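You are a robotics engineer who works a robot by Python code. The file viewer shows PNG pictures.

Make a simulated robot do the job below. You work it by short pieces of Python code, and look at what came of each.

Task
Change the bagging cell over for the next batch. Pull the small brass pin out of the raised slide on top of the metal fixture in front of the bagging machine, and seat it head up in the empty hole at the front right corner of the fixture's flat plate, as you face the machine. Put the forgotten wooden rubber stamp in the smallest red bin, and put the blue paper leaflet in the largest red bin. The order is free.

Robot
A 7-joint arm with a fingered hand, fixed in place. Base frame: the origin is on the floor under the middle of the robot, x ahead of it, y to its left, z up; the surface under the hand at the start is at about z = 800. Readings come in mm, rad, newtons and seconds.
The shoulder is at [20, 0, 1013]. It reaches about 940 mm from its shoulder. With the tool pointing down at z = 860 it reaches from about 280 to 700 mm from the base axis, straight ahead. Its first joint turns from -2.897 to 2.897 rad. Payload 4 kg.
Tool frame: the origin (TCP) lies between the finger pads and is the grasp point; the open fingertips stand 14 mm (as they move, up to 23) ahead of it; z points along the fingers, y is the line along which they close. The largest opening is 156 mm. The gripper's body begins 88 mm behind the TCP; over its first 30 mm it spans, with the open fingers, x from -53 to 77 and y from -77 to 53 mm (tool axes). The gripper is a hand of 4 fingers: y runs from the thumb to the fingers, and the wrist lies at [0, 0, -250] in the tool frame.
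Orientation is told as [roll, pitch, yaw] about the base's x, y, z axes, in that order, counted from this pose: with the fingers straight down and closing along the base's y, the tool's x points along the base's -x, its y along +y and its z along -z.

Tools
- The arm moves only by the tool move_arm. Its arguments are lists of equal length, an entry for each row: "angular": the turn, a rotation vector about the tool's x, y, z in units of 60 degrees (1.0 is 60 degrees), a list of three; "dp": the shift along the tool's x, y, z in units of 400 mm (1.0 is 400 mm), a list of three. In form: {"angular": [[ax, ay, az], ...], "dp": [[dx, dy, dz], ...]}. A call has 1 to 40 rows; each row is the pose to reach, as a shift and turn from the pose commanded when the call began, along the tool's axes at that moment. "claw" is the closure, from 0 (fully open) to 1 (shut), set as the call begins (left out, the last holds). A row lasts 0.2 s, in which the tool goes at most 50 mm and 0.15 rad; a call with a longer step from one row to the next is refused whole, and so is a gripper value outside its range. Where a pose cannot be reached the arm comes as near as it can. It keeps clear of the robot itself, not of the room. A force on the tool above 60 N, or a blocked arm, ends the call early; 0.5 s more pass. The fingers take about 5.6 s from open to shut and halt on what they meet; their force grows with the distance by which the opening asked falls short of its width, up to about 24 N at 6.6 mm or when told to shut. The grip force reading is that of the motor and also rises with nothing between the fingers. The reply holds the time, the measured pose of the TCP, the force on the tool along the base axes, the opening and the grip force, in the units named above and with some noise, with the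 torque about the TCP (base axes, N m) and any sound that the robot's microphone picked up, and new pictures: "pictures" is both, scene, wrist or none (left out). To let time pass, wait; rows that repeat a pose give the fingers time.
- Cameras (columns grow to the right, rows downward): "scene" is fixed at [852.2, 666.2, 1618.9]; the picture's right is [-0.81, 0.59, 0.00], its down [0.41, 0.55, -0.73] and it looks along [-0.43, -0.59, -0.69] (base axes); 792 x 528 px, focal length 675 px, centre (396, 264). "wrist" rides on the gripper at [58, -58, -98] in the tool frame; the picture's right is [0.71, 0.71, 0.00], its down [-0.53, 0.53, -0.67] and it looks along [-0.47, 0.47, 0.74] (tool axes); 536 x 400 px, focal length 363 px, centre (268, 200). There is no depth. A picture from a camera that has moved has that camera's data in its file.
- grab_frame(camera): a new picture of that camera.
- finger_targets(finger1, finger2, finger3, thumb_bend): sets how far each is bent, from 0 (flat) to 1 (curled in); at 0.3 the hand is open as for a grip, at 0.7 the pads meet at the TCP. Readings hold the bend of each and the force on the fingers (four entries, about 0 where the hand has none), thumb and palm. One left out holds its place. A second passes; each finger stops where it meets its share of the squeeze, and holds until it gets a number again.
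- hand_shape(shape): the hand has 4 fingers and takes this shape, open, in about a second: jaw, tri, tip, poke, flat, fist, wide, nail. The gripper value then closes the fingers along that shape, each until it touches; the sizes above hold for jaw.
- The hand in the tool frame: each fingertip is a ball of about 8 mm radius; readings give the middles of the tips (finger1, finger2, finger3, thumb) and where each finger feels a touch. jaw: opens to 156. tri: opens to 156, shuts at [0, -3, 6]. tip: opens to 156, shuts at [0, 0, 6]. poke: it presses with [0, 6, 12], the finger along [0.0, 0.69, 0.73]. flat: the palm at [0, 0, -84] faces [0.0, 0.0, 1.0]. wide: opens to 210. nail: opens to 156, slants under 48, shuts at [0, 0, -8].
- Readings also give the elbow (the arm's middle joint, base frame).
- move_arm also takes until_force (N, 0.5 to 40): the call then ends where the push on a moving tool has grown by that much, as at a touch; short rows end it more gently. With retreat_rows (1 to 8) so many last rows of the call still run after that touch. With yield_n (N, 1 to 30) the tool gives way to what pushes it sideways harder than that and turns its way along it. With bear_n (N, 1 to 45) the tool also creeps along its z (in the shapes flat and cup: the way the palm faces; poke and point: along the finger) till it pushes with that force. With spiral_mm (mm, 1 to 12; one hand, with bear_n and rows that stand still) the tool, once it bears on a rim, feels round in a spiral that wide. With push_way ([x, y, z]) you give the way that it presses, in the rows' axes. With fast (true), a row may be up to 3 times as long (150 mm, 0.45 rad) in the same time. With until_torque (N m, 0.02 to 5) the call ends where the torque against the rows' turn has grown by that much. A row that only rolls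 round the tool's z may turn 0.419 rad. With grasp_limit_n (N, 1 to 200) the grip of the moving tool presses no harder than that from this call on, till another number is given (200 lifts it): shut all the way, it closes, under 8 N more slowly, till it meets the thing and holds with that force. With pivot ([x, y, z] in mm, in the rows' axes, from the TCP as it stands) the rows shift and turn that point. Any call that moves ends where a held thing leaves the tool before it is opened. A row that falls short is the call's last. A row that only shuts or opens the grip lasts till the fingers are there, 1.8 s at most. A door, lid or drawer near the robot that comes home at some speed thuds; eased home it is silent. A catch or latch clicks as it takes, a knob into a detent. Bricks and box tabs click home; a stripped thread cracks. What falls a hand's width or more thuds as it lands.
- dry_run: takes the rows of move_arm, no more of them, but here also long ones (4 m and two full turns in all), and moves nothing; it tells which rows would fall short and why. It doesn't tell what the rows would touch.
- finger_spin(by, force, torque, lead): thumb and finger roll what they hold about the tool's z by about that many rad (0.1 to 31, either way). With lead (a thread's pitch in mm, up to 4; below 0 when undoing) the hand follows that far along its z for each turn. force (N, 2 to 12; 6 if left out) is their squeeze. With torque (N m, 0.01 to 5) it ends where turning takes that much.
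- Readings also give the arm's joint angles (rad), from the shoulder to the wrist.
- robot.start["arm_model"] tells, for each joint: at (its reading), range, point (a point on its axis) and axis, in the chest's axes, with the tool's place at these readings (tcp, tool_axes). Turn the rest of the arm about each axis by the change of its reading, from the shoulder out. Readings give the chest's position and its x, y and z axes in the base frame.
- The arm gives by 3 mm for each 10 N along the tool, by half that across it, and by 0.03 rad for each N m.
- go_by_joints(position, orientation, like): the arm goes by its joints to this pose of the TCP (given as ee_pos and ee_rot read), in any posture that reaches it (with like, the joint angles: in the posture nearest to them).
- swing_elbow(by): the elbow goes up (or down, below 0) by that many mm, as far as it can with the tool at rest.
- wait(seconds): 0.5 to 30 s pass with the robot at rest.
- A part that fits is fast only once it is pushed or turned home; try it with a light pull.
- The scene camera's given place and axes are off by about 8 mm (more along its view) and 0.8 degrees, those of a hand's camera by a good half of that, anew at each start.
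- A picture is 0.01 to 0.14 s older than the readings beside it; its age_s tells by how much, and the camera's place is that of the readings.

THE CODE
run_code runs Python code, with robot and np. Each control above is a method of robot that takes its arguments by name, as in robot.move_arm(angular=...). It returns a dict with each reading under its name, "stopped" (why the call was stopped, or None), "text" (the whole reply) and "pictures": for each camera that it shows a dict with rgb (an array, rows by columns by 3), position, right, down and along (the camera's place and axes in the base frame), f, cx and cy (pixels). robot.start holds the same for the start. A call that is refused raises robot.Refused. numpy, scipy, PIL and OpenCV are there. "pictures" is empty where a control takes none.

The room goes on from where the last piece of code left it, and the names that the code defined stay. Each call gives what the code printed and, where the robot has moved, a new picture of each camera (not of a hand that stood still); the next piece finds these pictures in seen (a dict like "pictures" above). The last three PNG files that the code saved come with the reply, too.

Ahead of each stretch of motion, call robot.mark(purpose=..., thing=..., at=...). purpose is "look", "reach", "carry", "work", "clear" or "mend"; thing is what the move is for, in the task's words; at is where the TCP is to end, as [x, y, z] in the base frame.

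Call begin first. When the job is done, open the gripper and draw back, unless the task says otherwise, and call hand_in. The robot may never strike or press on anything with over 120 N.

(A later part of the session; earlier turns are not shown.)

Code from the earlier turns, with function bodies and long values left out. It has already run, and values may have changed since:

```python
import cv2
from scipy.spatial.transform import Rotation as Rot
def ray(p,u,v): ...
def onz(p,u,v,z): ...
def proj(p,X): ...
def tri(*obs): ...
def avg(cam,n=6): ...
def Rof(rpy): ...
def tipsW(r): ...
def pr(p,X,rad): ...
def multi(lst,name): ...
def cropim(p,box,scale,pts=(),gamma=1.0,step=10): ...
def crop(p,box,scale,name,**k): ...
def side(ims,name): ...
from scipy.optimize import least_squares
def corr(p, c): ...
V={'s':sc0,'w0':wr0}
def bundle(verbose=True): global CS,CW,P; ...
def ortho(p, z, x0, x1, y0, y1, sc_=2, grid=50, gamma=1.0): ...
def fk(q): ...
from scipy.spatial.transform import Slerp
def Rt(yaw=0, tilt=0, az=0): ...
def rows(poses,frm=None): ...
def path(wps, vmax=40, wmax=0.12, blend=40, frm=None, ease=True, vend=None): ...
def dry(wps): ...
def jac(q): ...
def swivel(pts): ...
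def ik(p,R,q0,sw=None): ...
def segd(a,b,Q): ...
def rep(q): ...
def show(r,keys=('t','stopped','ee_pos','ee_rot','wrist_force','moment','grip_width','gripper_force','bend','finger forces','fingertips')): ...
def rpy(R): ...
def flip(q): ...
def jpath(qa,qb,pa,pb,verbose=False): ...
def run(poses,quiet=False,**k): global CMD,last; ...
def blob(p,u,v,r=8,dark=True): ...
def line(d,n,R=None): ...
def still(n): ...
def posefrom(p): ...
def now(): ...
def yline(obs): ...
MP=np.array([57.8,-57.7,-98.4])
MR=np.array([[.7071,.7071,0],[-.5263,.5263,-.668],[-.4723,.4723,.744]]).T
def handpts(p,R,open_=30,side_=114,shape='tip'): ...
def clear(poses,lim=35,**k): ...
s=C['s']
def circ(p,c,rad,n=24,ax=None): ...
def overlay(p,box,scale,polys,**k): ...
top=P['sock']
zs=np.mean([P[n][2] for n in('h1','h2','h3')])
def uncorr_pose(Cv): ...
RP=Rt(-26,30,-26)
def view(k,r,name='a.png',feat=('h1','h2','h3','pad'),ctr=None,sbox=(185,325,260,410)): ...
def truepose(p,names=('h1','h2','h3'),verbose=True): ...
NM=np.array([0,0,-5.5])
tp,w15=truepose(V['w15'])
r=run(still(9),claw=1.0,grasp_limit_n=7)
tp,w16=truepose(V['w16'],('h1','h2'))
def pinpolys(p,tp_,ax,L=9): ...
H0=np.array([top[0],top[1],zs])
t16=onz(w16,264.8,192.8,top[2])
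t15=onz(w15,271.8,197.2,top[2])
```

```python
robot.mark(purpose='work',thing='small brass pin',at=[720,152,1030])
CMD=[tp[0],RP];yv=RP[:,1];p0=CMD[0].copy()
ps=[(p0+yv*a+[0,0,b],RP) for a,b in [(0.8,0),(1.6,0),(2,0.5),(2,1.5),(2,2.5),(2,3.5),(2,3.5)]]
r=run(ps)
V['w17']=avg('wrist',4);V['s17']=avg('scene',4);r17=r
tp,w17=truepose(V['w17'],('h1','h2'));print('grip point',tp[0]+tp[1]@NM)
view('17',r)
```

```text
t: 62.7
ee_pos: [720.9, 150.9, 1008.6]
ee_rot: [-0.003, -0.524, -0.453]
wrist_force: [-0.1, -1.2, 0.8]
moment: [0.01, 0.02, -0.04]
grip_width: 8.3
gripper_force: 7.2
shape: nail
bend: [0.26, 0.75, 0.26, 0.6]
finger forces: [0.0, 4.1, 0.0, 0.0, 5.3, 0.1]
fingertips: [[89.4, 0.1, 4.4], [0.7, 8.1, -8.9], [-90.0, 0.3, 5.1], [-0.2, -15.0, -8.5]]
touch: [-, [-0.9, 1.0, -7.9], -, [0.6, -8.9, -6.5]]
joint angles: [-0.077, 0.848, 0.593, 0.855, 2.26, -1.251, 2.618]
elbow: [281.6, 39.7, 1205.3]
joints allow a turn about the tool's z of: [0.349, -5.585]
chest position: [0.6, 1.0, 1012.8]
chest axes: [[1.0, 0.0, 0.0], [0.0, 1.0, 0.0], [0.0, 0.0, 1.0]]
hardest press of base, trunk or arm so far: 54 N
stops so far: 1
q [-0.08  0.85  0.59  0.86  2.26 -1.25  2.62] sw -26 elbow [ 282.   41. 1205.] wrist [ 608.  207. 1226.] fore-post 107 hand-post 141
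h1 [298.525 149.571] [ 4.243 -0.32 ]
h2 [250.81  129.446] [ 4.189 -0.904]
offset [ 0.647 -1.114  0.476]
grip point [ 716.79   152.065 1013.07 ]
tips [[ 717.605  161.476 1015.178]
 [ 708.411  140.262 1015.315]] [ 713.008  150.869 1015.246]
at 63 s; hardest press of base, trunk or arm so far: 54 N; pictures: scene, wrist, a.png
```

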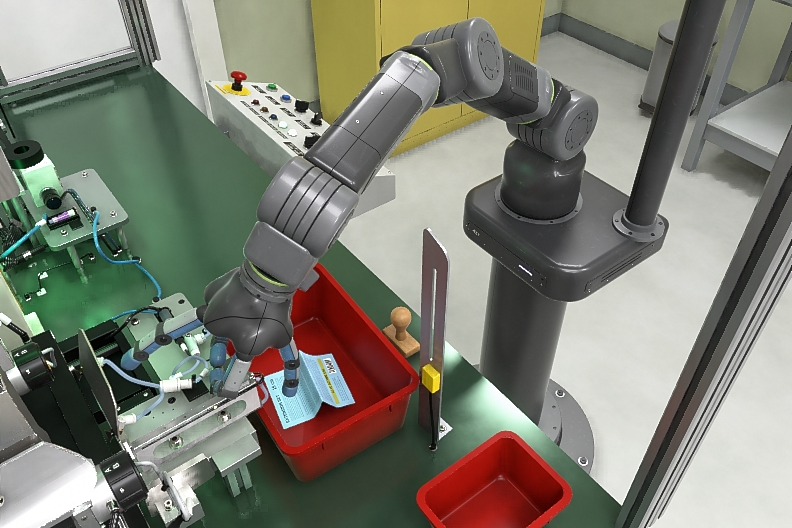

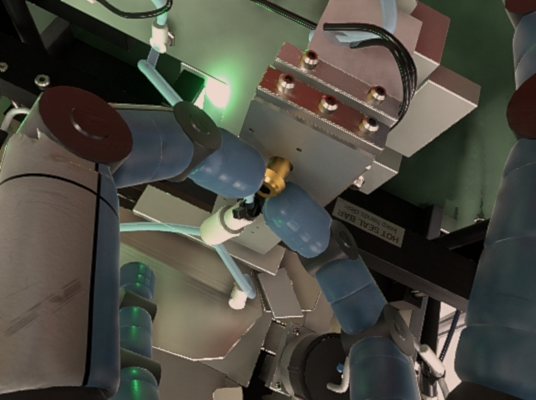

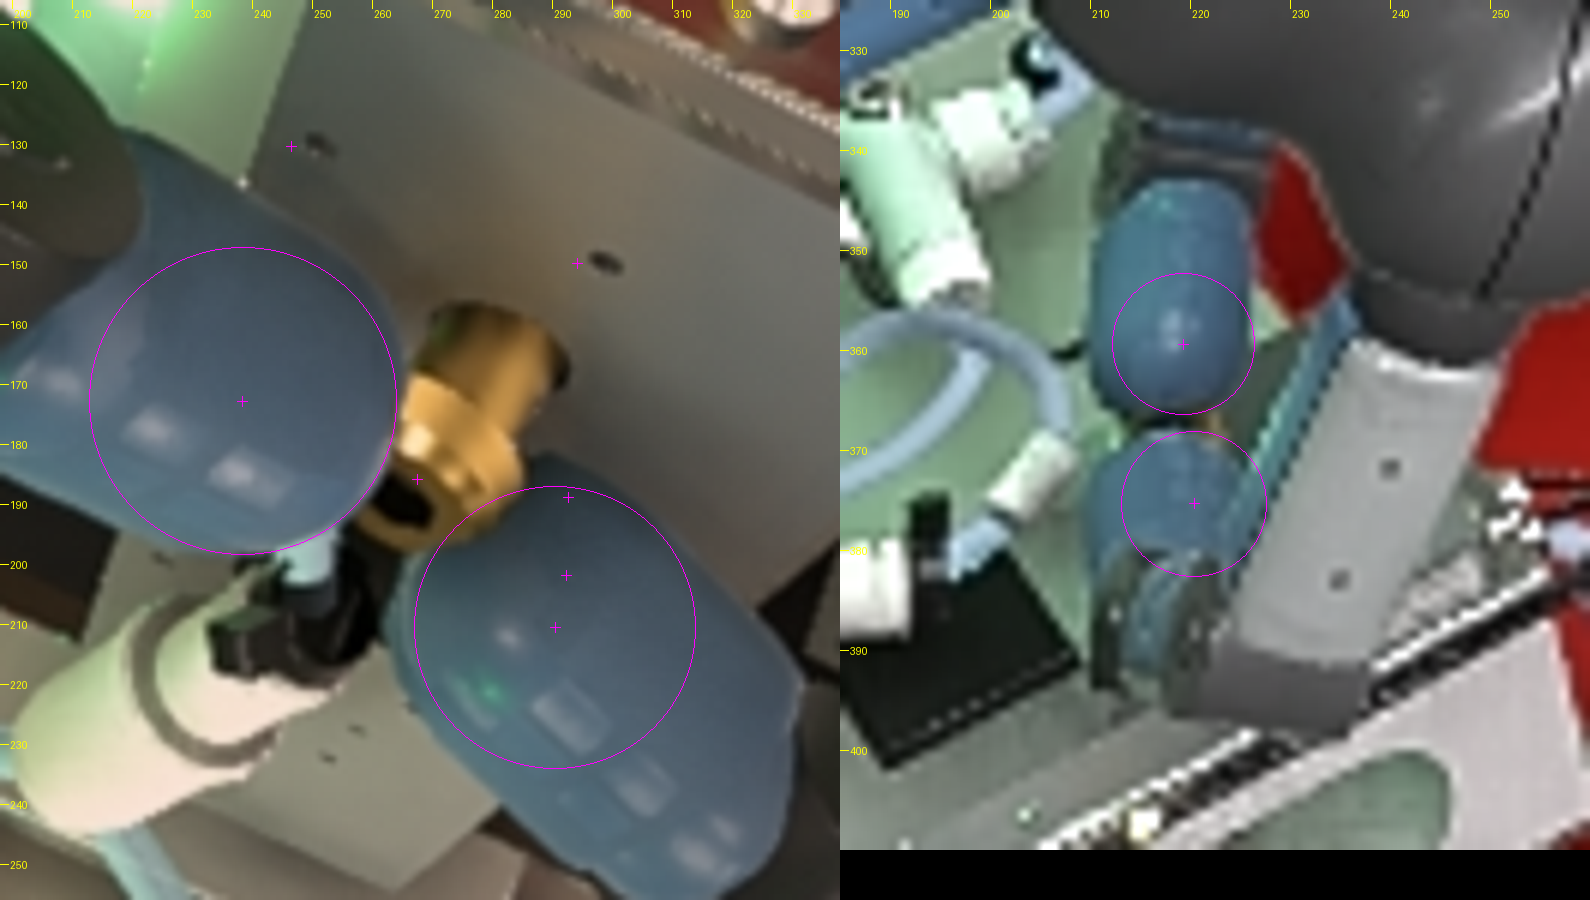

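```python
p0=CMD[0].copy()
ps=[(p0-yv*min(0.4+0.2*b,2.4)+[0,0,b],RP) for b in (1.5,3.5,6,9,13,17,20,20)]
r=run(ps)
V['w18']=avg('wrist',8);V['s18']=avg('scene',8);r18=r
tp,w18=truepose(V['w18'],('h1','h2'));print('grip point',tp[0]+tp[1]@NM)
view('18',r,sbox=(185,315,260,400))
side([cropim(w18,(240,130,315,210),11,gamma=.7),cropim(V['s18'],(195,335,240,390),16,gamma=.7)],'b.png')
```

```text
t: 64.5
ee_pos: [721.5, 149.8, 1029.3]
ee_rot: [-0.001, -0.525, -0.453]
wrist_force: [0.1, 0.5, 0.1]
moment: [-0.05, 0.01, -0.01]
grip_width: 7.8
gripper_force: 7.0
shape: nail
bend: [0.27, 0.75, 0.27, 0.6]
finger forces: [0.0, 5.4, 0.1, 0.0, 6.3, 0.1]
fingertips: [[89.2, 0.3, 3.5], [0.1, 7.4, -9.3], [-88.9, 0.1, 4.3], [0.2, -14.5, -9.1]]
touch: [-, [2.2, 0.9, -2.9], -, [3.6, -9.4, -1.4]]
joint angles: [-0.084, 0.848, 0.6, 0.799, 2.265, -1.295, 2.583]
elbow: [279.4, 42.3, 1205.5]
joints allow a turn about the tool's z of: [0.524, -5.585]
chest position: [0.6, 1.0, 1012.8]
chest axes: [[1.0, 0.0, 0.0], [0.0, 1.0, 0.0], [0.0, 0.0, 1.0]]
hardest press of base, trunk or arm so far: 54 N
stops so far: 1
q [-0.08  0.85  0.6   0.8   2.26 -1.3   2.58] sw -27 elbow [ 282.   43. 1205.] wrist [ 609.  204. 1246.] fore-post 118 hand-post 151
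h1 [325.094 109.029] [-1.716  3.148]
h2 [279.67   90.462] [-2.699  2.638]
offset [ 0.55   0.321 -2.011]
grip point [ 717.291  149.132 1031.928]
tips [[ 718.203  156.339 1037.165]
 [ 708.62   136.646 1036.989]] [ 713.412  146.492 1037.077]
at 65 s; hardest press of base, trunk or arm so far: 54 N; pictures: scene, wrist, a.png, b.png
```

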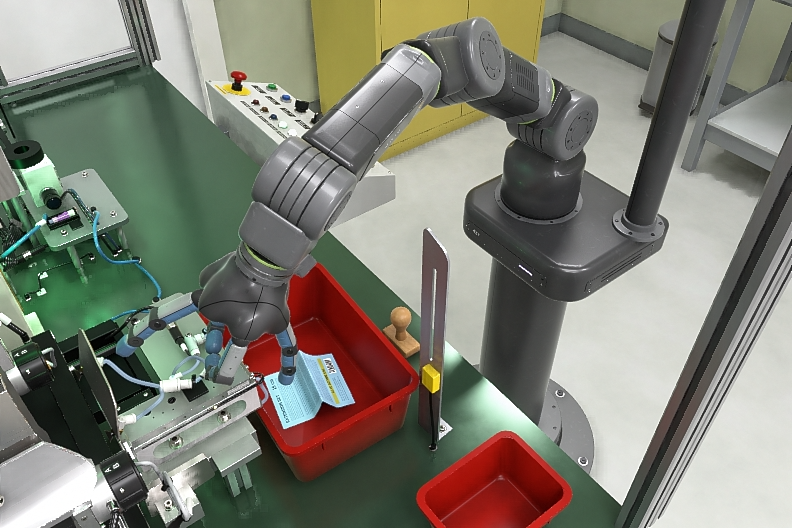

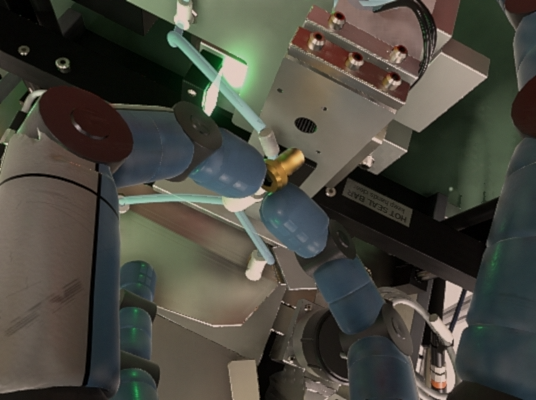

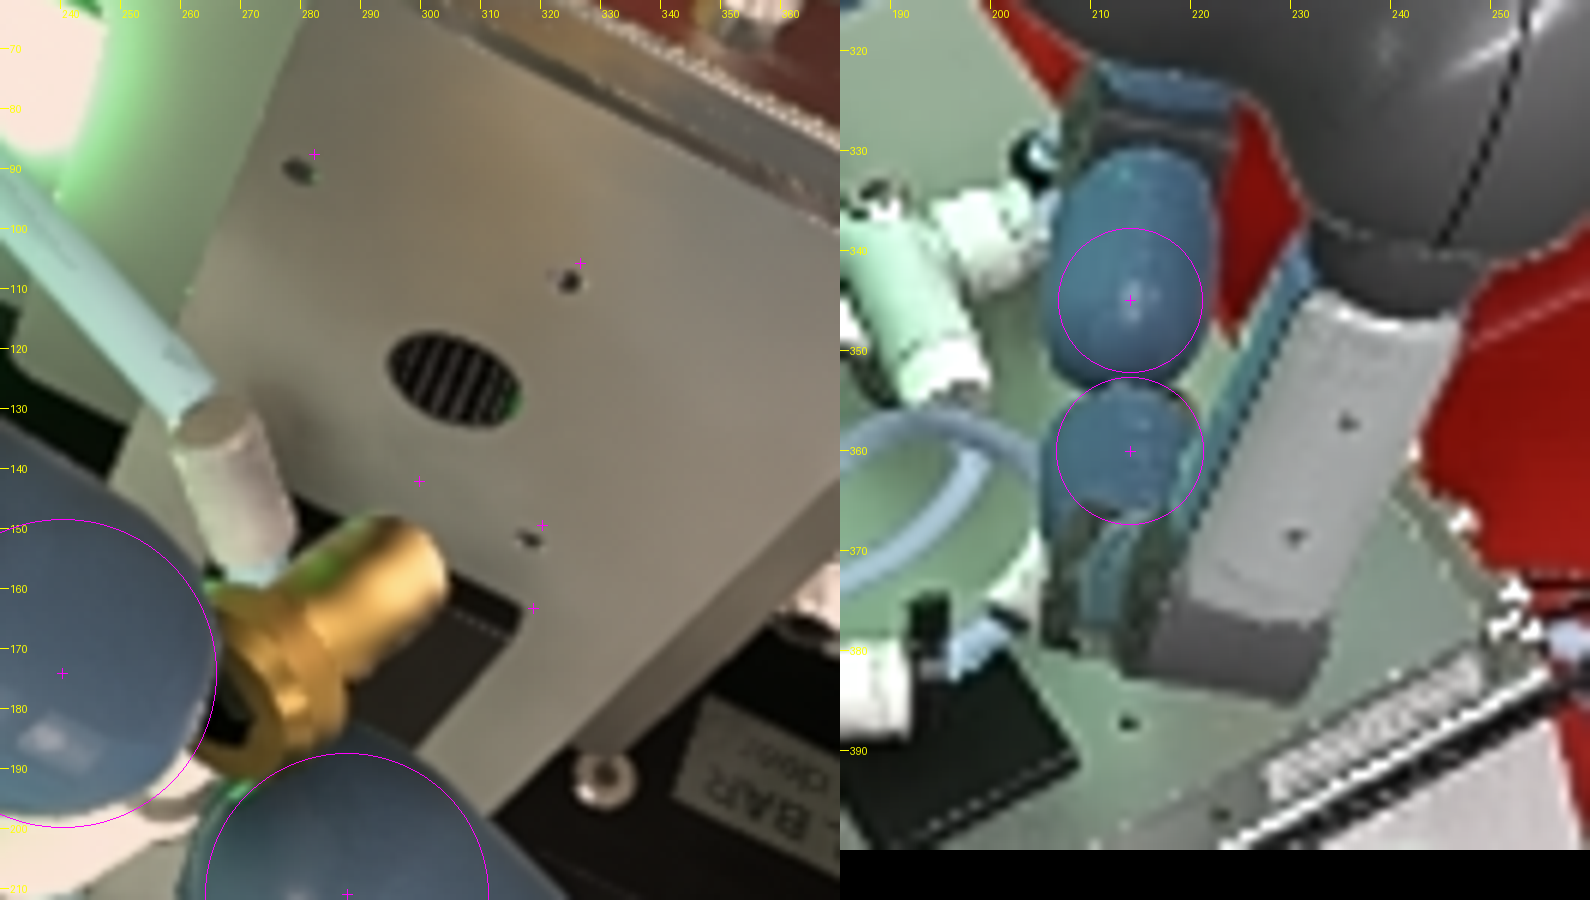

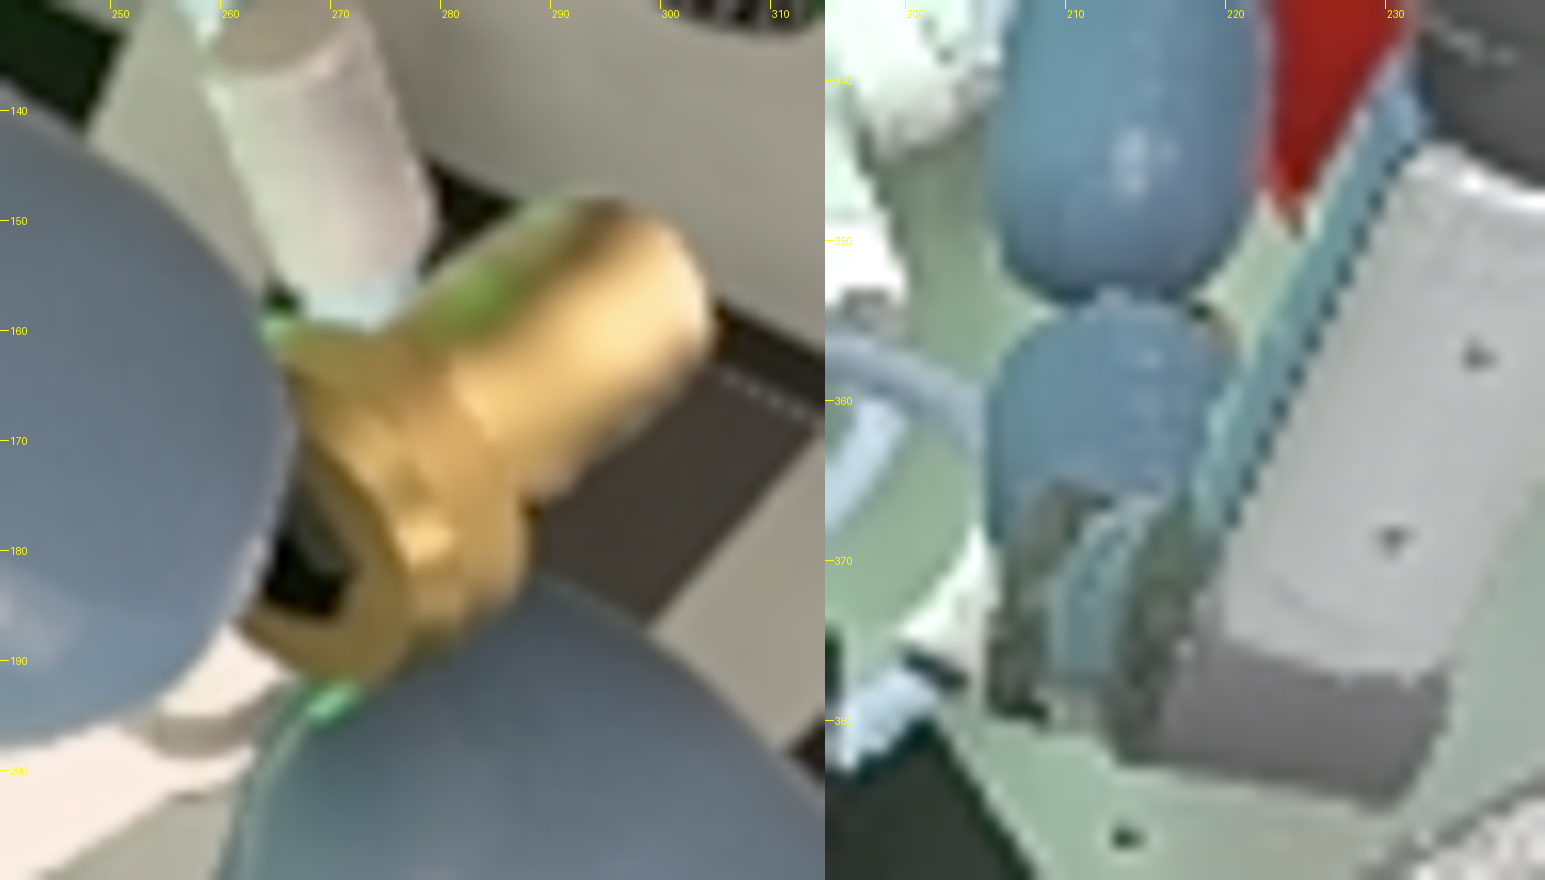

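```python
WT=corr(dict(V['w18'],position=MP.copy(),right=MR[:,0],down=MR[:,1],along=MR[:,2]),CW)  # wrist camera in tool frame
def pdist(q,poly):
    poly=np.array(poly);a=poly[:-1];b=poly[1:];t=np.clip(((q-a)*(b-a)).sum(1)/((b-a)**2).sum(1),0,1)
    return np.linalg.norm(a+t[:,None]*(b-a)-q,axis=1).min()
def hull(pl):
    h=cv2.convexHull(np.array(pl,'f4'),returnPoints=False).ravel();pl=np.array(pl);return pl[np.r_[h,h[0]]]
def axof(a,b): v=np.array([a,b,1.]);return v/np.linalg.norm(v)
def pinmodel(p,t,d,L,rs):
    return dict(face=circ(p,t,4.6,48,d),low=circ(p,t+d*4,5.8,48,d),up=circ(p,t+d*1.1,5.8,48,d),shank=hull(circ(p,t+d*2,rs,48,d)+circ(p,t+d*L,rs,48,d)),sock=circ(p,t,2.4,24,d))
def fitpin(obs,hc,x0,Lprior=(16,3),rsprior=(3.6,.15)):
    def res(x):
        d=axof(*x[3:5]);m=pinmodel(WT,x[:3],d,x[5],x[6]);r_=[pdist(np.array(q),m[k])/.4 for k in obs for q in obs[k]]
        return np.r_[r_,(x[:3]+2.5*d-hc)/1.5,(x[5]-Lprior[0])/Lprior[1],(x[6]-rsprior[0])/rsprior[1]]
    o=least_squares(res,x0,loss='soft_l1',diff_step=1e-4);print('cost',o.cost,o.x);return o.x
obs18=dict(face=[(267.7,167.3),(272.7,172.3),(276.4,179.1),(277.5,184.5),(276.4,190),(271.8,192.2),(266.4,190.5),(261.8,186.8)],
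 low=[(270,160.3),(276.4,161.8),(281.8,168.2),(287.3,176.4),(287.9,180.9),(285.9,184.5)],
 shank=[(276,158.8),(283,153.3),(290,148.2),(289,175.4),(297,168.2),(304.1,161.4),(293.6,147.5),(299.1,148.9),(303.2,153.2),(304.8,158.6)])
x18=fitpin(obs18,np.array([2,-3.5,-3.]),[1,-4,-5,.5,.6,16,3.6])
d18=axof(*x18[3:5]);print('axis tool',d18,'world',RP@d18,np.degrees(np.arccos(-(RP@d18)[2])),'tip',x18[:3]+d18*x18[5])
overlay(WT,(245,135,315,205),14,list(pinmodel(WT,x18[:3],d18,x18[5],x18[6]).values()),gamma=.7,pts=[proj(WT,t) for t in r18['touch'] if t]).save('a.png')
p2=avg('wrist',4);print(np.abs(p2['rgb'][140:200,255:310].astype(float)-V['w18']['rgb'][140:200,255:310]).mean())
```

```text
cost 13.581256810799538 [ 1.05  -3.824 -3.257  0.499  0.537 18.14   3.664]
axis tool [0.402 0.433 0.807] world [ 0.239  0.365 -0.9  ] 25.868238156984027 tip [ 8.347  4.027 11.377]
1.6346464646464647
at 65 s; hardest press of base, trunk or arm so far: 54 N; pictures: a.png
```

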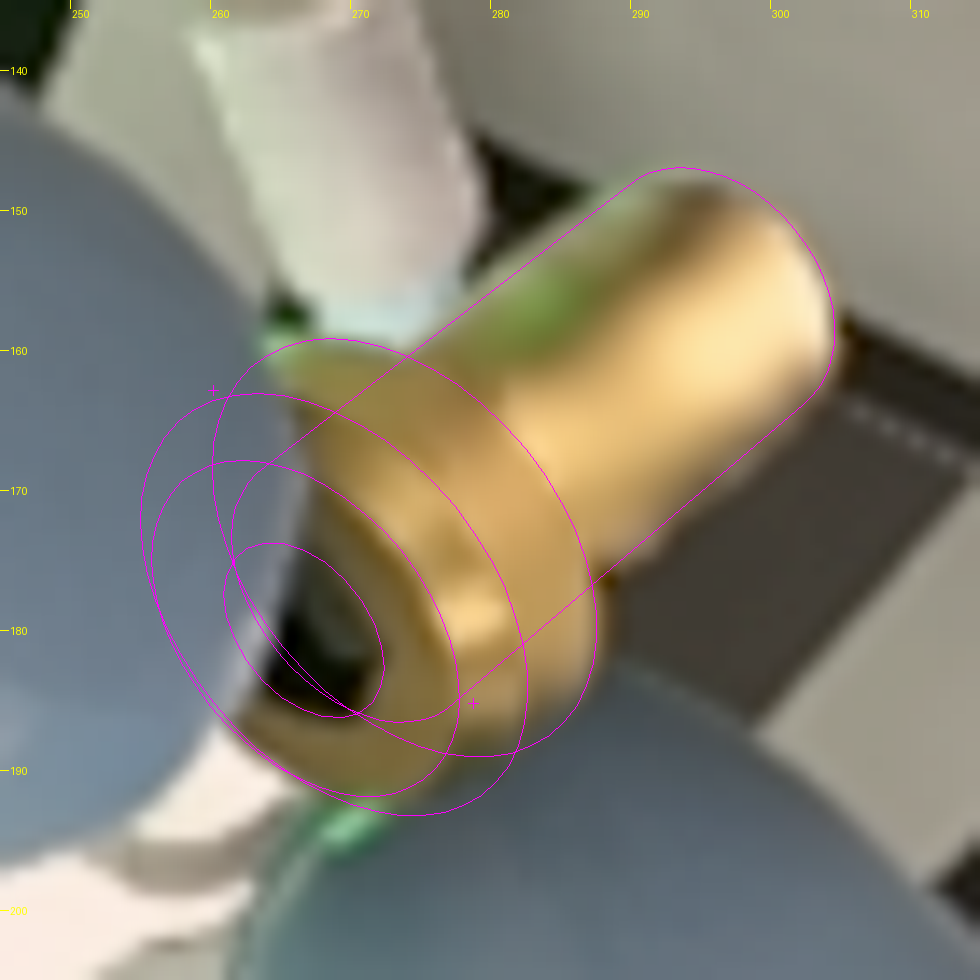

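```python
def Rfor(d,az):
    # tool orientation that sends tool vector d straight down, fingers leaning toward azimuth az
    z=np.array([0,0,1.]);h=z-d*d[2];h/=np.linalg.norm(h);a=np.radians(az);H=np.array([np.cos(a),np.sin(a),0]);D=np.array([0,0,-1.])
    return np.array([D,H,np.cross(D,H)]).T@np.array([d,h,np.cross(d,h)])
_hp=handpts
def handpts(p,R,open_=30,side_=114,shape='tip'):
    o=_hp(p,R,open_,side_,'tip' if shape=='nail' else shape)
    if shape=='nail':
        for n,sg in (('f2',1),('th',-1)):
            t=open_/2+8-3*sg;ch=[(40,-88),(t+40,-42),(t+17,-21),(t,-9)]
            pts=[np.array(a)+(np.array(b)-a)*u for a,b in zip(ch,ch[1:]) for u in np.linspace(0,1,5)]
            o[n]=(np.array([[0,sg*a,z] for a,z in pts])@R.T+p,9.5)
    return o
HO=P['hole'].copy();TIP=x18[:3]+d18*x18[5]
for az in (-25,-15,-5,5,15):
    RH=Rfor(d18,az);p=HO-[0,0,8]-RH@TIP
    print(az,rep(ik(p,RH,np.array(r['joint angles']),-35)[0]));clear([(p,RH)],open_=6,side_=89,shape='nail');clear([(p,RH)],open_=25,side_=114,shape='nail')
    for h in (15,0):
        p=HO+[0,0,h]-RH@TIP;print('   sight',{n:round(segd(HO+[0,0,h],s['position'],pts)-rad) for n,(pts,rad) in handpts(p,RH,6,89,'nail').items()})
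```

```text
-25 q [ 0.63  0.73  0.98  1.51  1.9  -0.9   1.93] sw -35 elbow [ 226. -112. 1242.] wrist [ 556.   19. 1152.] fore-post 224 hand-post 224
1 rows [(('f2', 'plate'), (0, 0)), (('th', 'sensor'), (5, 0)), (('th', 'plate'), (9, 0)), (('f2', 'sensor'), (10, 0)), (('f1', 'rimR'), (14, 0)), (('f3', 'sensor'), (17, 0)), (('f3', 'plate'), (29, 0))]
1 rows [(('f2', 'plate'), (-4, 0)), (('th', 'sensor'), (8, 0)), (('f2', 'sensor'), (12, 0)), (('th', 'plate'), (13, 0)), (('f1', 'rimR'), (21, 0))]
   sight {'f1': 67, 'f2': 0, 'f3': 23, 'th': 15, 'cam': 112, 'palm': 38, 'wrist': 88}
   sight {'f1': 67, 'f2': 0, 'f3': 22, 'th': 15, 'cam': 112, 'palm': 37, 'wrist': 87}
-15 q [ 0.71  0.71  1.01  1.55  1.97 -0.79  1.72] sw -35 elbow [ 214. -124. 1246.] wrist [ 547.   -4. 1152.] fore-post 244 hand-post 244
1 rows [(('f2', 'plate'), (0, 0)), (('th', 'sensor'), (4, 0)), (('th', 'plate'), (9, 0)), (('f2', 'sensor'), (12, 0)), (('f3', 'sensor'), (12, 0)), (('f1', 'rimR'), (25, 0)), (('f3', 'plate'), (29, 0))]
1 rows [(('f2', 'plate'), (-4, 0)), (('th', 'sensor'), (6, 0)), (('th', 'plate'), (13, 0)), (('f2', 'sensor'), (16, 0)), (('f3', 'sensor'), (32, 0)), (('f1', 'rimR'), (35, 0))]
   sight {'f1': 67, 'f2': 2, 'f3': 16, 'th': 15, 'cam': 113, 'palm': 45, 'wrist': 99}
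   sight {'f1': 67, 'f2': 2, 'f3': 15, 'th': 15, 'cam': 113, 'palm': 45, 'wrist': 98}
-5 q [ 0.77  0.71  1.02  1.57  2.09 -0.69  1.46] sw -35 elbow [ 204. -135. 1248.] wrist [ 542.  -30. 1152.] fore-post 267 hand-post 267
1 rows [(('f2', 'plate'), (0, 0)), (('th', 'sensor'), (3, 0)), (('f3', 'sensor'), (7, 0)), (('th', 'plate'), (9, 0)), (('f2', 'sensor'), (14, 0)), (('f3', 'plate'), (29, 0)), (('f1', 'rimR'), (34, 0))]
1 rows [(('f2', 'plate'), (-4, 0)), (('th', 'sensor'), (4, 0)), (('th', 'plate'), (13, 0)), (('f2', 'sensor'), (19, 0)), (('f3', 'sensor'), (27, 0)), (('f3', 'tube'), (29, 0))]
   sight {'f1': 67, 'f2': 4, 'f3': 9, 'th': 15, 'cam': 113, 'palm': 52, 'wrist': 108}
   sight {'f1': 67, 'f2': 4, 'f3': 8, 'th': 15, 'cam': 113, 'palm': 51, 'wrist': 107}
5 q [ 0.82  0.71  1.02  1.57  2.28 -0.62  1.12] sw -35 elbow [ 199. -144. 1247.] wrist [ 541.  -56. 1152.] fore-post 293 hand-post 293
1 rows [(('f2', 'plate'), (0, 0)), (('f3', 'sensor'), (0, 0)), (('th', 'sensor'), (2, 0)), (('th', 'plate'), (9, 0)), (('f2', 'sensor'), (15, 0)), (('f3', 'plate'), (29, 0))]
1 rows [(('f2', 'plate'), (-2, 0)), (('th', 'sensor'), (1, 0)), (('th', 'plate'), (13, 0)), (('f3', 'sensor'), (21, 0)), (('f2', 'sensor'), (22, 0)), (('f3', 'tube'), (31, 0))]
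   sight {'f1': 67, 'f2': 6, 'f3': 2, 'th': 15, 'cam': 113, 'palm': 57, 'wrist': 116}
   sight {'f1': 67, 'f2': 6, 'f3': 1, 'th': 15, 'cam': 113, 'palm': 56, 'wrist': 115}
15 q [ 0.84  0.72  1.    1.53  2.51 -0.6   0.74] sw -35 elbow [ 197. -150. 1244.] wrist [ 545.  -81. 1152.] fore-post 318 hand-post 317
1 rows [(('f3', 'sensor'), (-1, 0)), (('f2', 'plate'), (0, 0)), (('th', 'sensor'), (0, 0)), (('th', 'plate'), (9, 0)), (('f2', 'sensor'), (17, 0)), (('f3', 'plate'), (29, 0))]
1 rows [(('f2', 'plate'), (-1, 0)), (('th', 'sensor'), (-1, 0)), (('th', 'plate'), (13, 0)), (('f3', 'sensor'), (21, 0)), (('f2', 'sensor'), (24, 0))]
   sight {'f1': 67, 'f2': 7, 'f3': -9, 'th': 14, 'cam': 113, 'palm': 61, 'wrist': 122}
   sight {'f1': 67, 'f2': 7, 'f3': -9, 'th': 14, 'cam': 113, 'palm': 60, 'wrist': 121}
at 65 s; hardest press of base, trunk or arm so far: 54 N; pictures: none, as the robot has not moved
```

```python
RH=Rfor(d18,-10);Rm=Slerp([0,1],Rot.from_matrix([RP,RH]))(0.4).as_matrix()
above=HO+[0,0,14]-RH@TIP
ps=path([((698,85,1045),Rm),((above[0],above[1]+5,1025),RH),(above,RH)],vmax=20,wmax=0.085,blend=30)
clear(ps,open_=6,side_=89,shape='nail');t=robot.dry_run(**rows(ps))['text'];print(t)
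assert t.startswith('every')
robot.mark(purpose='carry',thing='small brass pin',at=(HO-[0,0,8]-RH@TIP).round(1).tolist())
r=run(ps+[ps[-1]])
V['w19']=avg('wrist',8);V['s19']=avg('scene',8);r19=r
w19=corr(V['w19'],CW);pn=posefrom(V['w19']);print(pn[0],CMD[0],'tip',pn[0]+pn[1]@TIP)
def pinview(k,x,name='a.png'):
    w_=corr(V['w'+k],CW);pn=posefrom(V['w'+k]);d=axof(*x[3:5])
    side([overlay(w_,(245,105,345,205),9,list(pinmodel(WT,x[:3],d,x[5],x[6]).values())+[circ(w_,HO,4.4)],gamma=.8),overlay(V['s'+k],(160,270,205,315),16,list(pinmodel(s,pn[0]+pn[1]@x[:3],pn[1]@d,x[5],x[6]).values())[1:4:2]+[circ(s,HO,4.4)])],name)
def rawview(k,name='b.png'):
    side([cropim(V['w'+k],(245,105,345,205),9,gamma=.8),cropim(V['s'+k],(160,270,205,315),16)],name)
pinview('19',x18);rawview('19')
```

```text
18 rows [(('f2', 'fit'), (4, 0)), (('th', 'sensor'), (7, 17)), (('f1', 'cable'), (11, 0)), (('th', 'fit'), (11, 0)), (('f2', 'sensor'), (13, 17)), (('f3', 'vplate'), (21, 0)), (('f3', 'tube'), (22, 0)), (('f2', 'plate'), (22, 17)), (('f2', 'slide'), (25, 0)), (('th', 'slide'), (25, 0)), (('f1', 'slide'), (27, 0)), (('f3', 'sensor'), (28, 17)), (('th', 'plate'), (31, 17)), (('th', 'cable'), (35, 0))]
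every row is in reach
fingertips at the last pose, as now bent (base frame): [[635.0, -99.0, 933.0], [683.0, -36.0, 977.0], [754.0, 13.0, 1004.0], [693.0, -52.0, 986.0]]
t: 68.6
ee_pos: [692.0, -42.8, 971.5]
ee_rot: [-0.49, -0.413, 0.751]
wrist_force: [0.5, 0.2, 0.3]
moment: [-0.03, 0.01, -0.04]
grip_width: 6.5
gripper_force: 7.2
shape: nail
bend: [0.27, 0.75, 0.27, 0.6]
finger forces: [0.0, 5.6, 0.0, 0.1, 5.9, 0.0]
fingertips: [[89.2, 0.3, 3.5], [0.1, 7.4, -9.3], [-88.9, 0.1, 4.3], [-0.4, -14.5, -8.0]]
touch: [-, [2.6, 2.2, -3.2], -, [3.1, -8.9, -2.0]]
joint angles: [0.609, 0.59, 0.803, 1.525, 2.288, -0.674, 1.443]
elbow: [198.6, -95.1, 1268.1]
joints allow a turn about the tool's z of: [1.92, -4.538]
chest position: [0.6, 1.0, 1012.8]
chest axes: [[1.0, 0.0, 0.0], [0.0, 1.0, 0.0], [0.0, 0.0, 1.0]]
hardest press of base, trunk or arm so far: 54 N
stops so far: 1
q [ 0.61  0.59  0.8   1.52  2.29 -0.67  1.44] sw -25 elbow [ 202.  -94. 1269.] wrist [ 547.  -17. 1174.] fore-post 257 hand-post 257
[691.892 -43.75  972.61 ] [689.444 -42.654 972.386] tip [691.042 -46.984 958.322]
at 69 s; hardest press of base, trunk or arm so far: 54 N; pictures: scene, wrist, a.png, b.png
```

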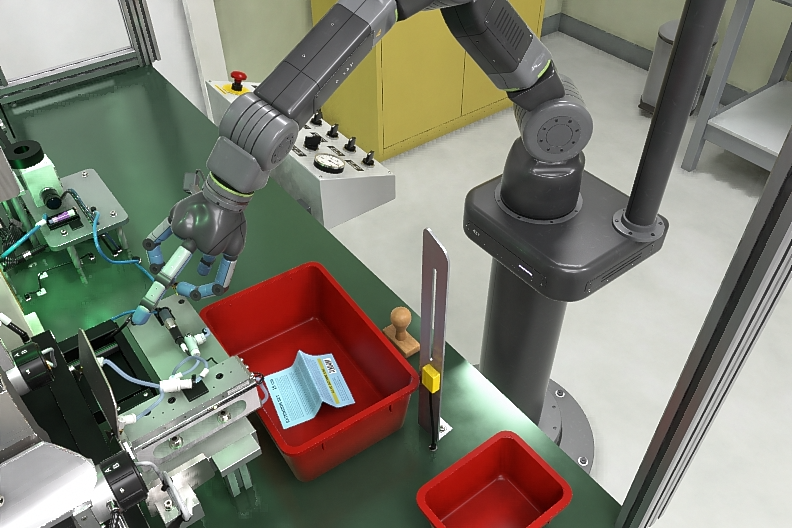

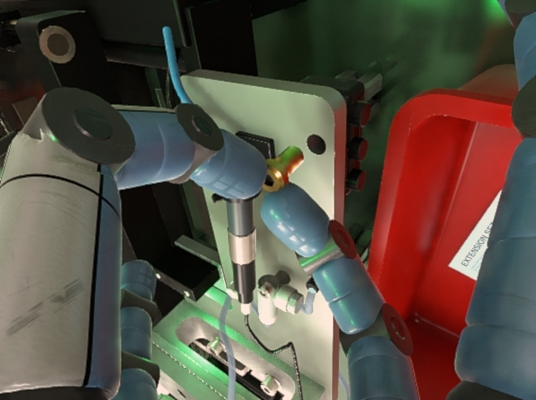

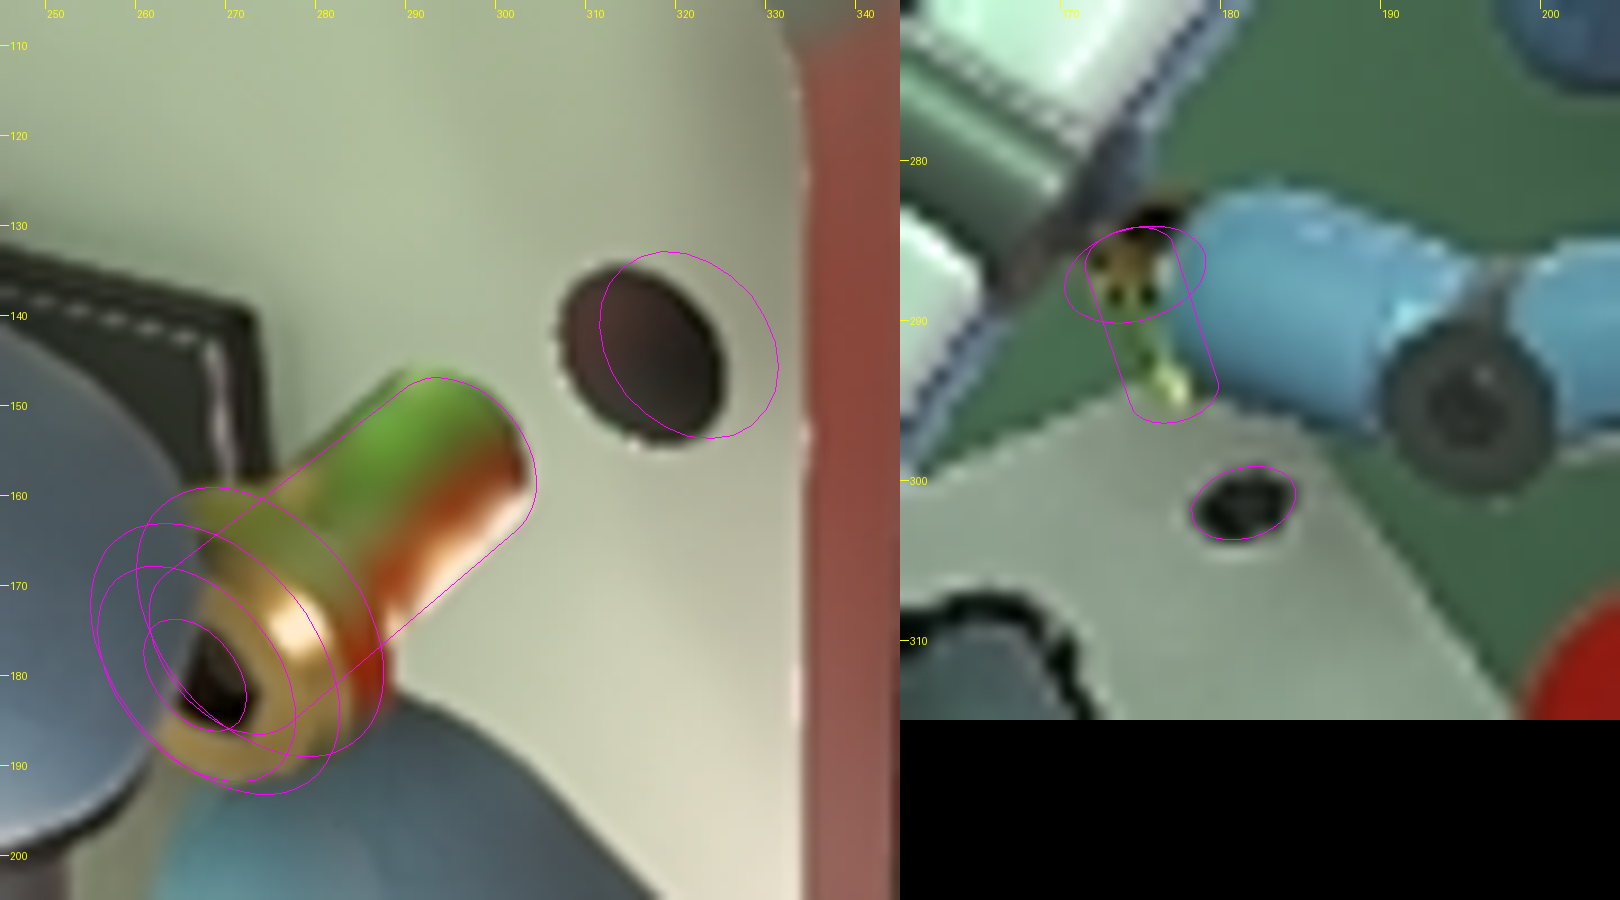

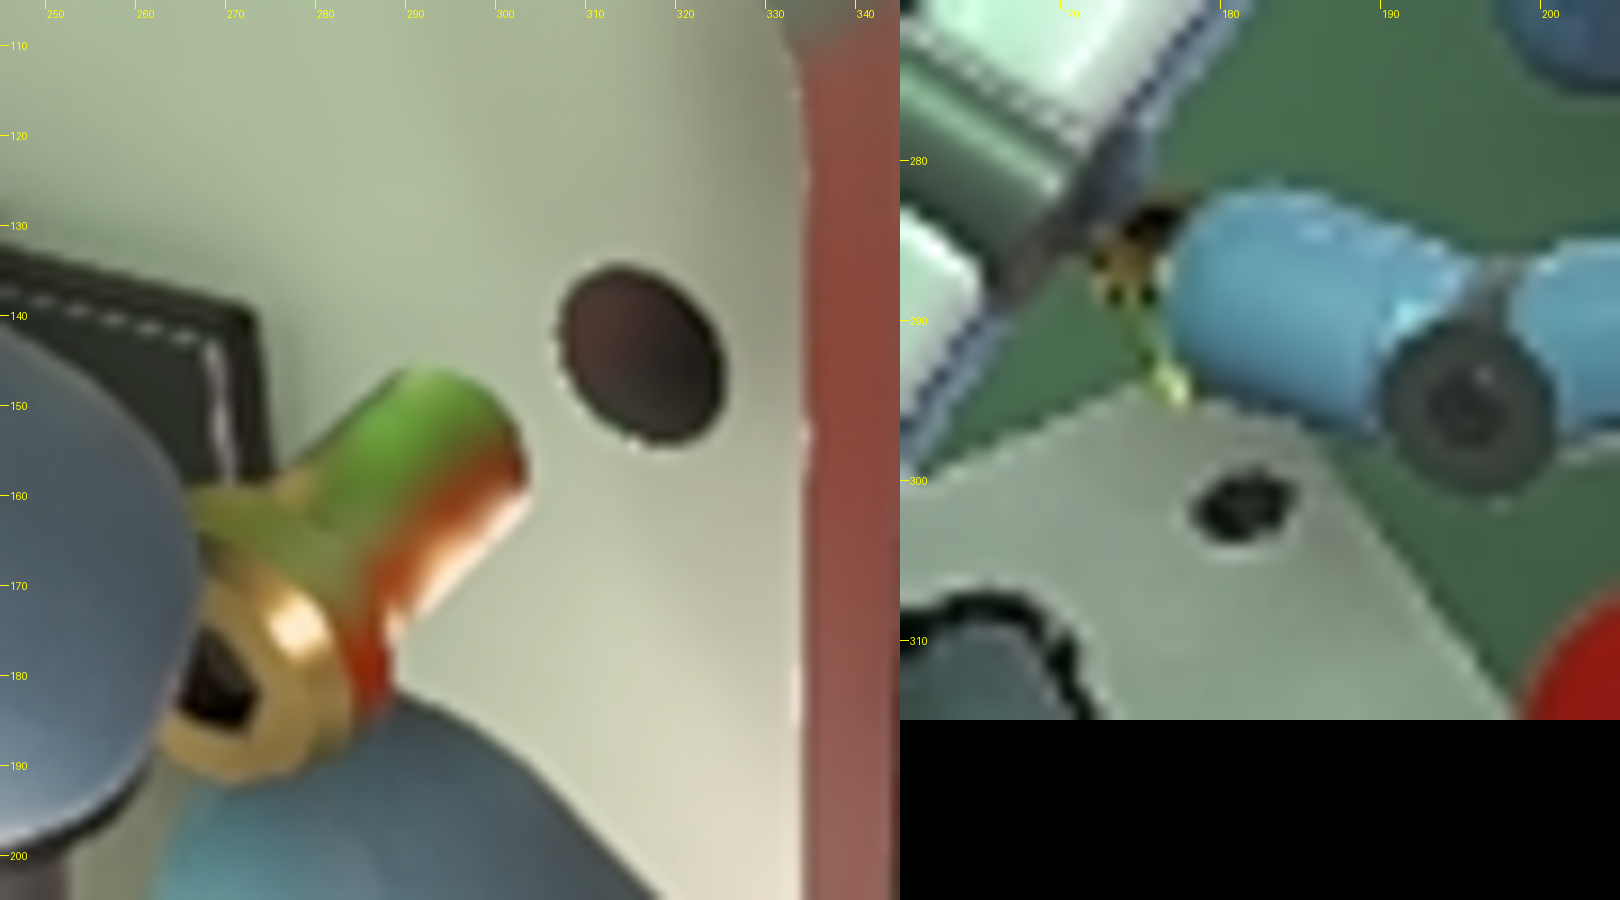

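```python
obs19=dict(face=[(268,168.3),(273,172.5),(277,179),(278.3,185),(275,191),(270.5,192),(265,189.8),(262.3,186.7)],low=[(268,158.8),(288.7,178),(288.6,182)],
 shank=[(275.5,157.7),(283,151.5),(289.5,146.4),(293,145.6),(298,147.6),(302,152),(303.8,157.5),(303.5,161.3),(297,167.8),(289,175.8)])
x19=fitpin(obs19,np.array([2.5,-3.3,-2.6]),x18,Lprior=(18,1.5))
d19=axof(*x19[3:5]);print('world axis',pn[1]@d19)
hw=blob(V['w19'],316.3,144.5,13);hs=blob(V['s19'],181.5,301.8,5)
def relate(k,x,hw,sock_s):
    w_=corr(V['w'+k],CW);pn=posefrom(V['w'+k]);d=axof(*x[3:5])
    Hh,e1=tri((s,*hs),(w_,*hw));Sk,e2=tri((s,*sock_s),(w_,*proj(WT,x[:3])))
    print('hole',Hh,e1,'socket',Sk,e2,'socket by model',pn[0]+pn[1]@x[:3])
    tip=Sk+pn[1]@d*x[5];print('stereo: hole-tip',Hh-tip,'hole-top',Hh-Sk)
    tipm=pn[0]+pn[1]@(x[:3]+d*x[5]);print('model: hole-tip',Hh-tipm, 'plane',onz(w_,*hw,HO[2])-tipm)
    return Hh-tip
dl=relate('19',x19,hw,(175.4,283.6))
side([cropim(V['s19'],(165,275,190,308),28,gamma=.7,step=5),overlay(V['w19'],(250,125,335,200),10,list(pinmodel(WT,x19[:3],d19,x19[5],x19[6]).values()))],'a.png')
```

```text
cost 5.578167332920557 [ 2.244 -4.779 -5.053  0.483  0.495 17.386  3.808]
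world axis [ 0.023 -0.015 -1.   ]
blob [316.57 144.54] [16.702 21.916]
blob [181.53 301.67] [4.031 6.189]
hole [689.558 -45.241 944.858] [0.8, 0.8] socket [689.203 -47.921 977.5  ] [0.7, 0.7] socket by model [689.67  -48.344 977.841]
stereo: hole-tip [ -0.037   2.946 -15.263] hole-top [  0.355   2.68  -32.643]
model: hole-tip [ -0.504   3.369 -15.604] plane [  0.735   3.621 -16.354]
at 69 s; hardest press of base, trunk or arm so far: 54 N; pictures: a.png
```

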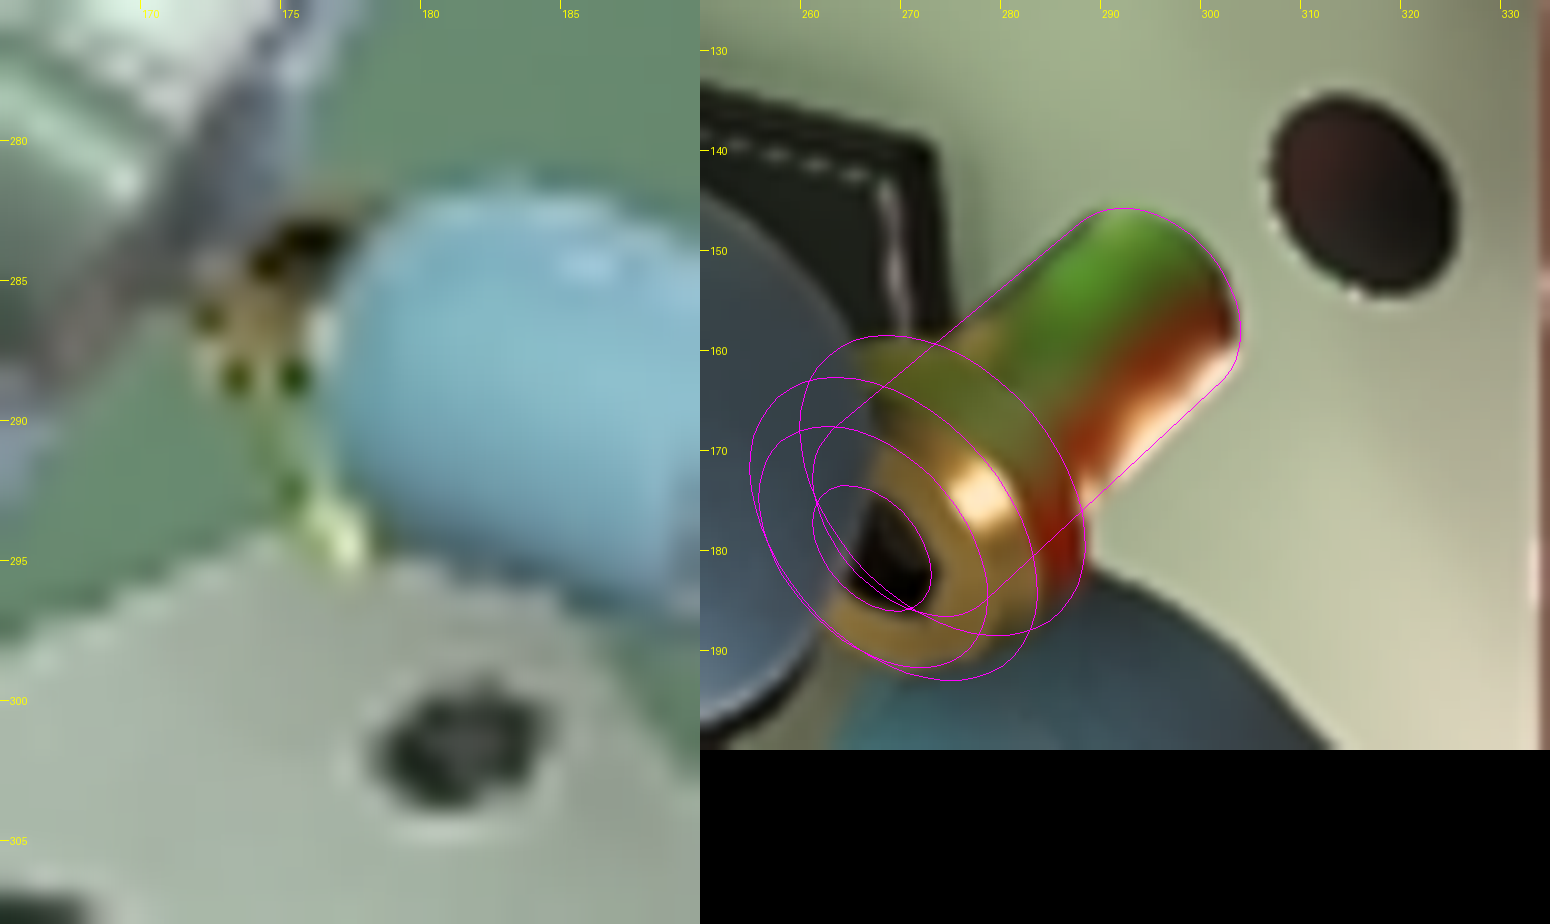

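```python
TIP=x19[:3]+d19*x19[5]
print(tri((s,*hs),(w19,*hw))[0]-tri((s,176.8,293.8),(w19,*proj(WT,TIP)))[0])
p0=CMD[0].copy()
ps=[(p0+np.array([0,2.8,0])*a+[0,0,-b],RH) for a,b in [(.3,1.5),(.7,4),(1,7),(1,10),(1,12),(1,12),(1,12)]]
r=run(ps)
V['w20']=avg('wrist',8);V['s20']=avg('scene',10);r20=r
print(posefrom(V['w20'])[0])
side([cropim(V['s20'],(165,280,192,310),28,gamma=.7,step=5),overlay(V['w20'],(250,125,335,200),11,list(pinmodel(WT,x19[:3],d19,x19[5],x19[6]).values()))],'a.png')
crop(V['w20'],(255,130,325,200),14,'b.png',gamma=.7,step=5)
```

```text
[ -1.454   2.468 -14.277]
t: 70.0
ee_pos: [690.1, -40.4, 961.0]
ee_rot: [-0.49, -0.413, 0.751]
wrist_force: [0.2, 0.6, 0.8]
mean force: [0.31, -0.32, 0.08]
moment: [0.0, -0.01, 0.0]
grip_width: 6.6
gripper_force: 7.1
shape: nail
bend: [0.27, 0.75, 0.27, 0.6]
finger forces: [0.0, 5.7, 0.0, 0.0, 5.7, 0.1]
fingertips: [[89.2, 0.3, 3.5], [0.1, 7.4, -9.3], [-88.9, 0.1, 4.3], [-0.4, -14.5, -8.0]]
touch: [-, [2.3, 1.8, -3.2], -, [2.8, -9.2, -2.2]]
joint angles: [0.595, 0.595, 0.785, 1.546, 2.267, -0.651, 1.471]
elbow: [201.7, -91.8, 1266.1]
joints allow a turn about the tool's z of: [1.92, -4.538]
chest position: [0.6, 1.0, 1012.8]
chest axes: [[1.0, 0.0, 0.0], [0.0, 1.0, 0.0], [0.0, 0.0, 1.0]]
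hardest press of base, trunk or arm so far: 54 N
stops so far: 1
q [ 0.6   0.6   0.78  1.55  2.27 -0.65  1.47] sw -24 elbow [ 204.  -93. 1268.] wrist [ 546.  -14. 1162.] fore-post 253 hand-post 253
[690.929 -41.453 960.138]
at 70 s; hardest press of base, trunk or arm so far: 54 N; pictures: scene, wrist, a.png, b.png
```

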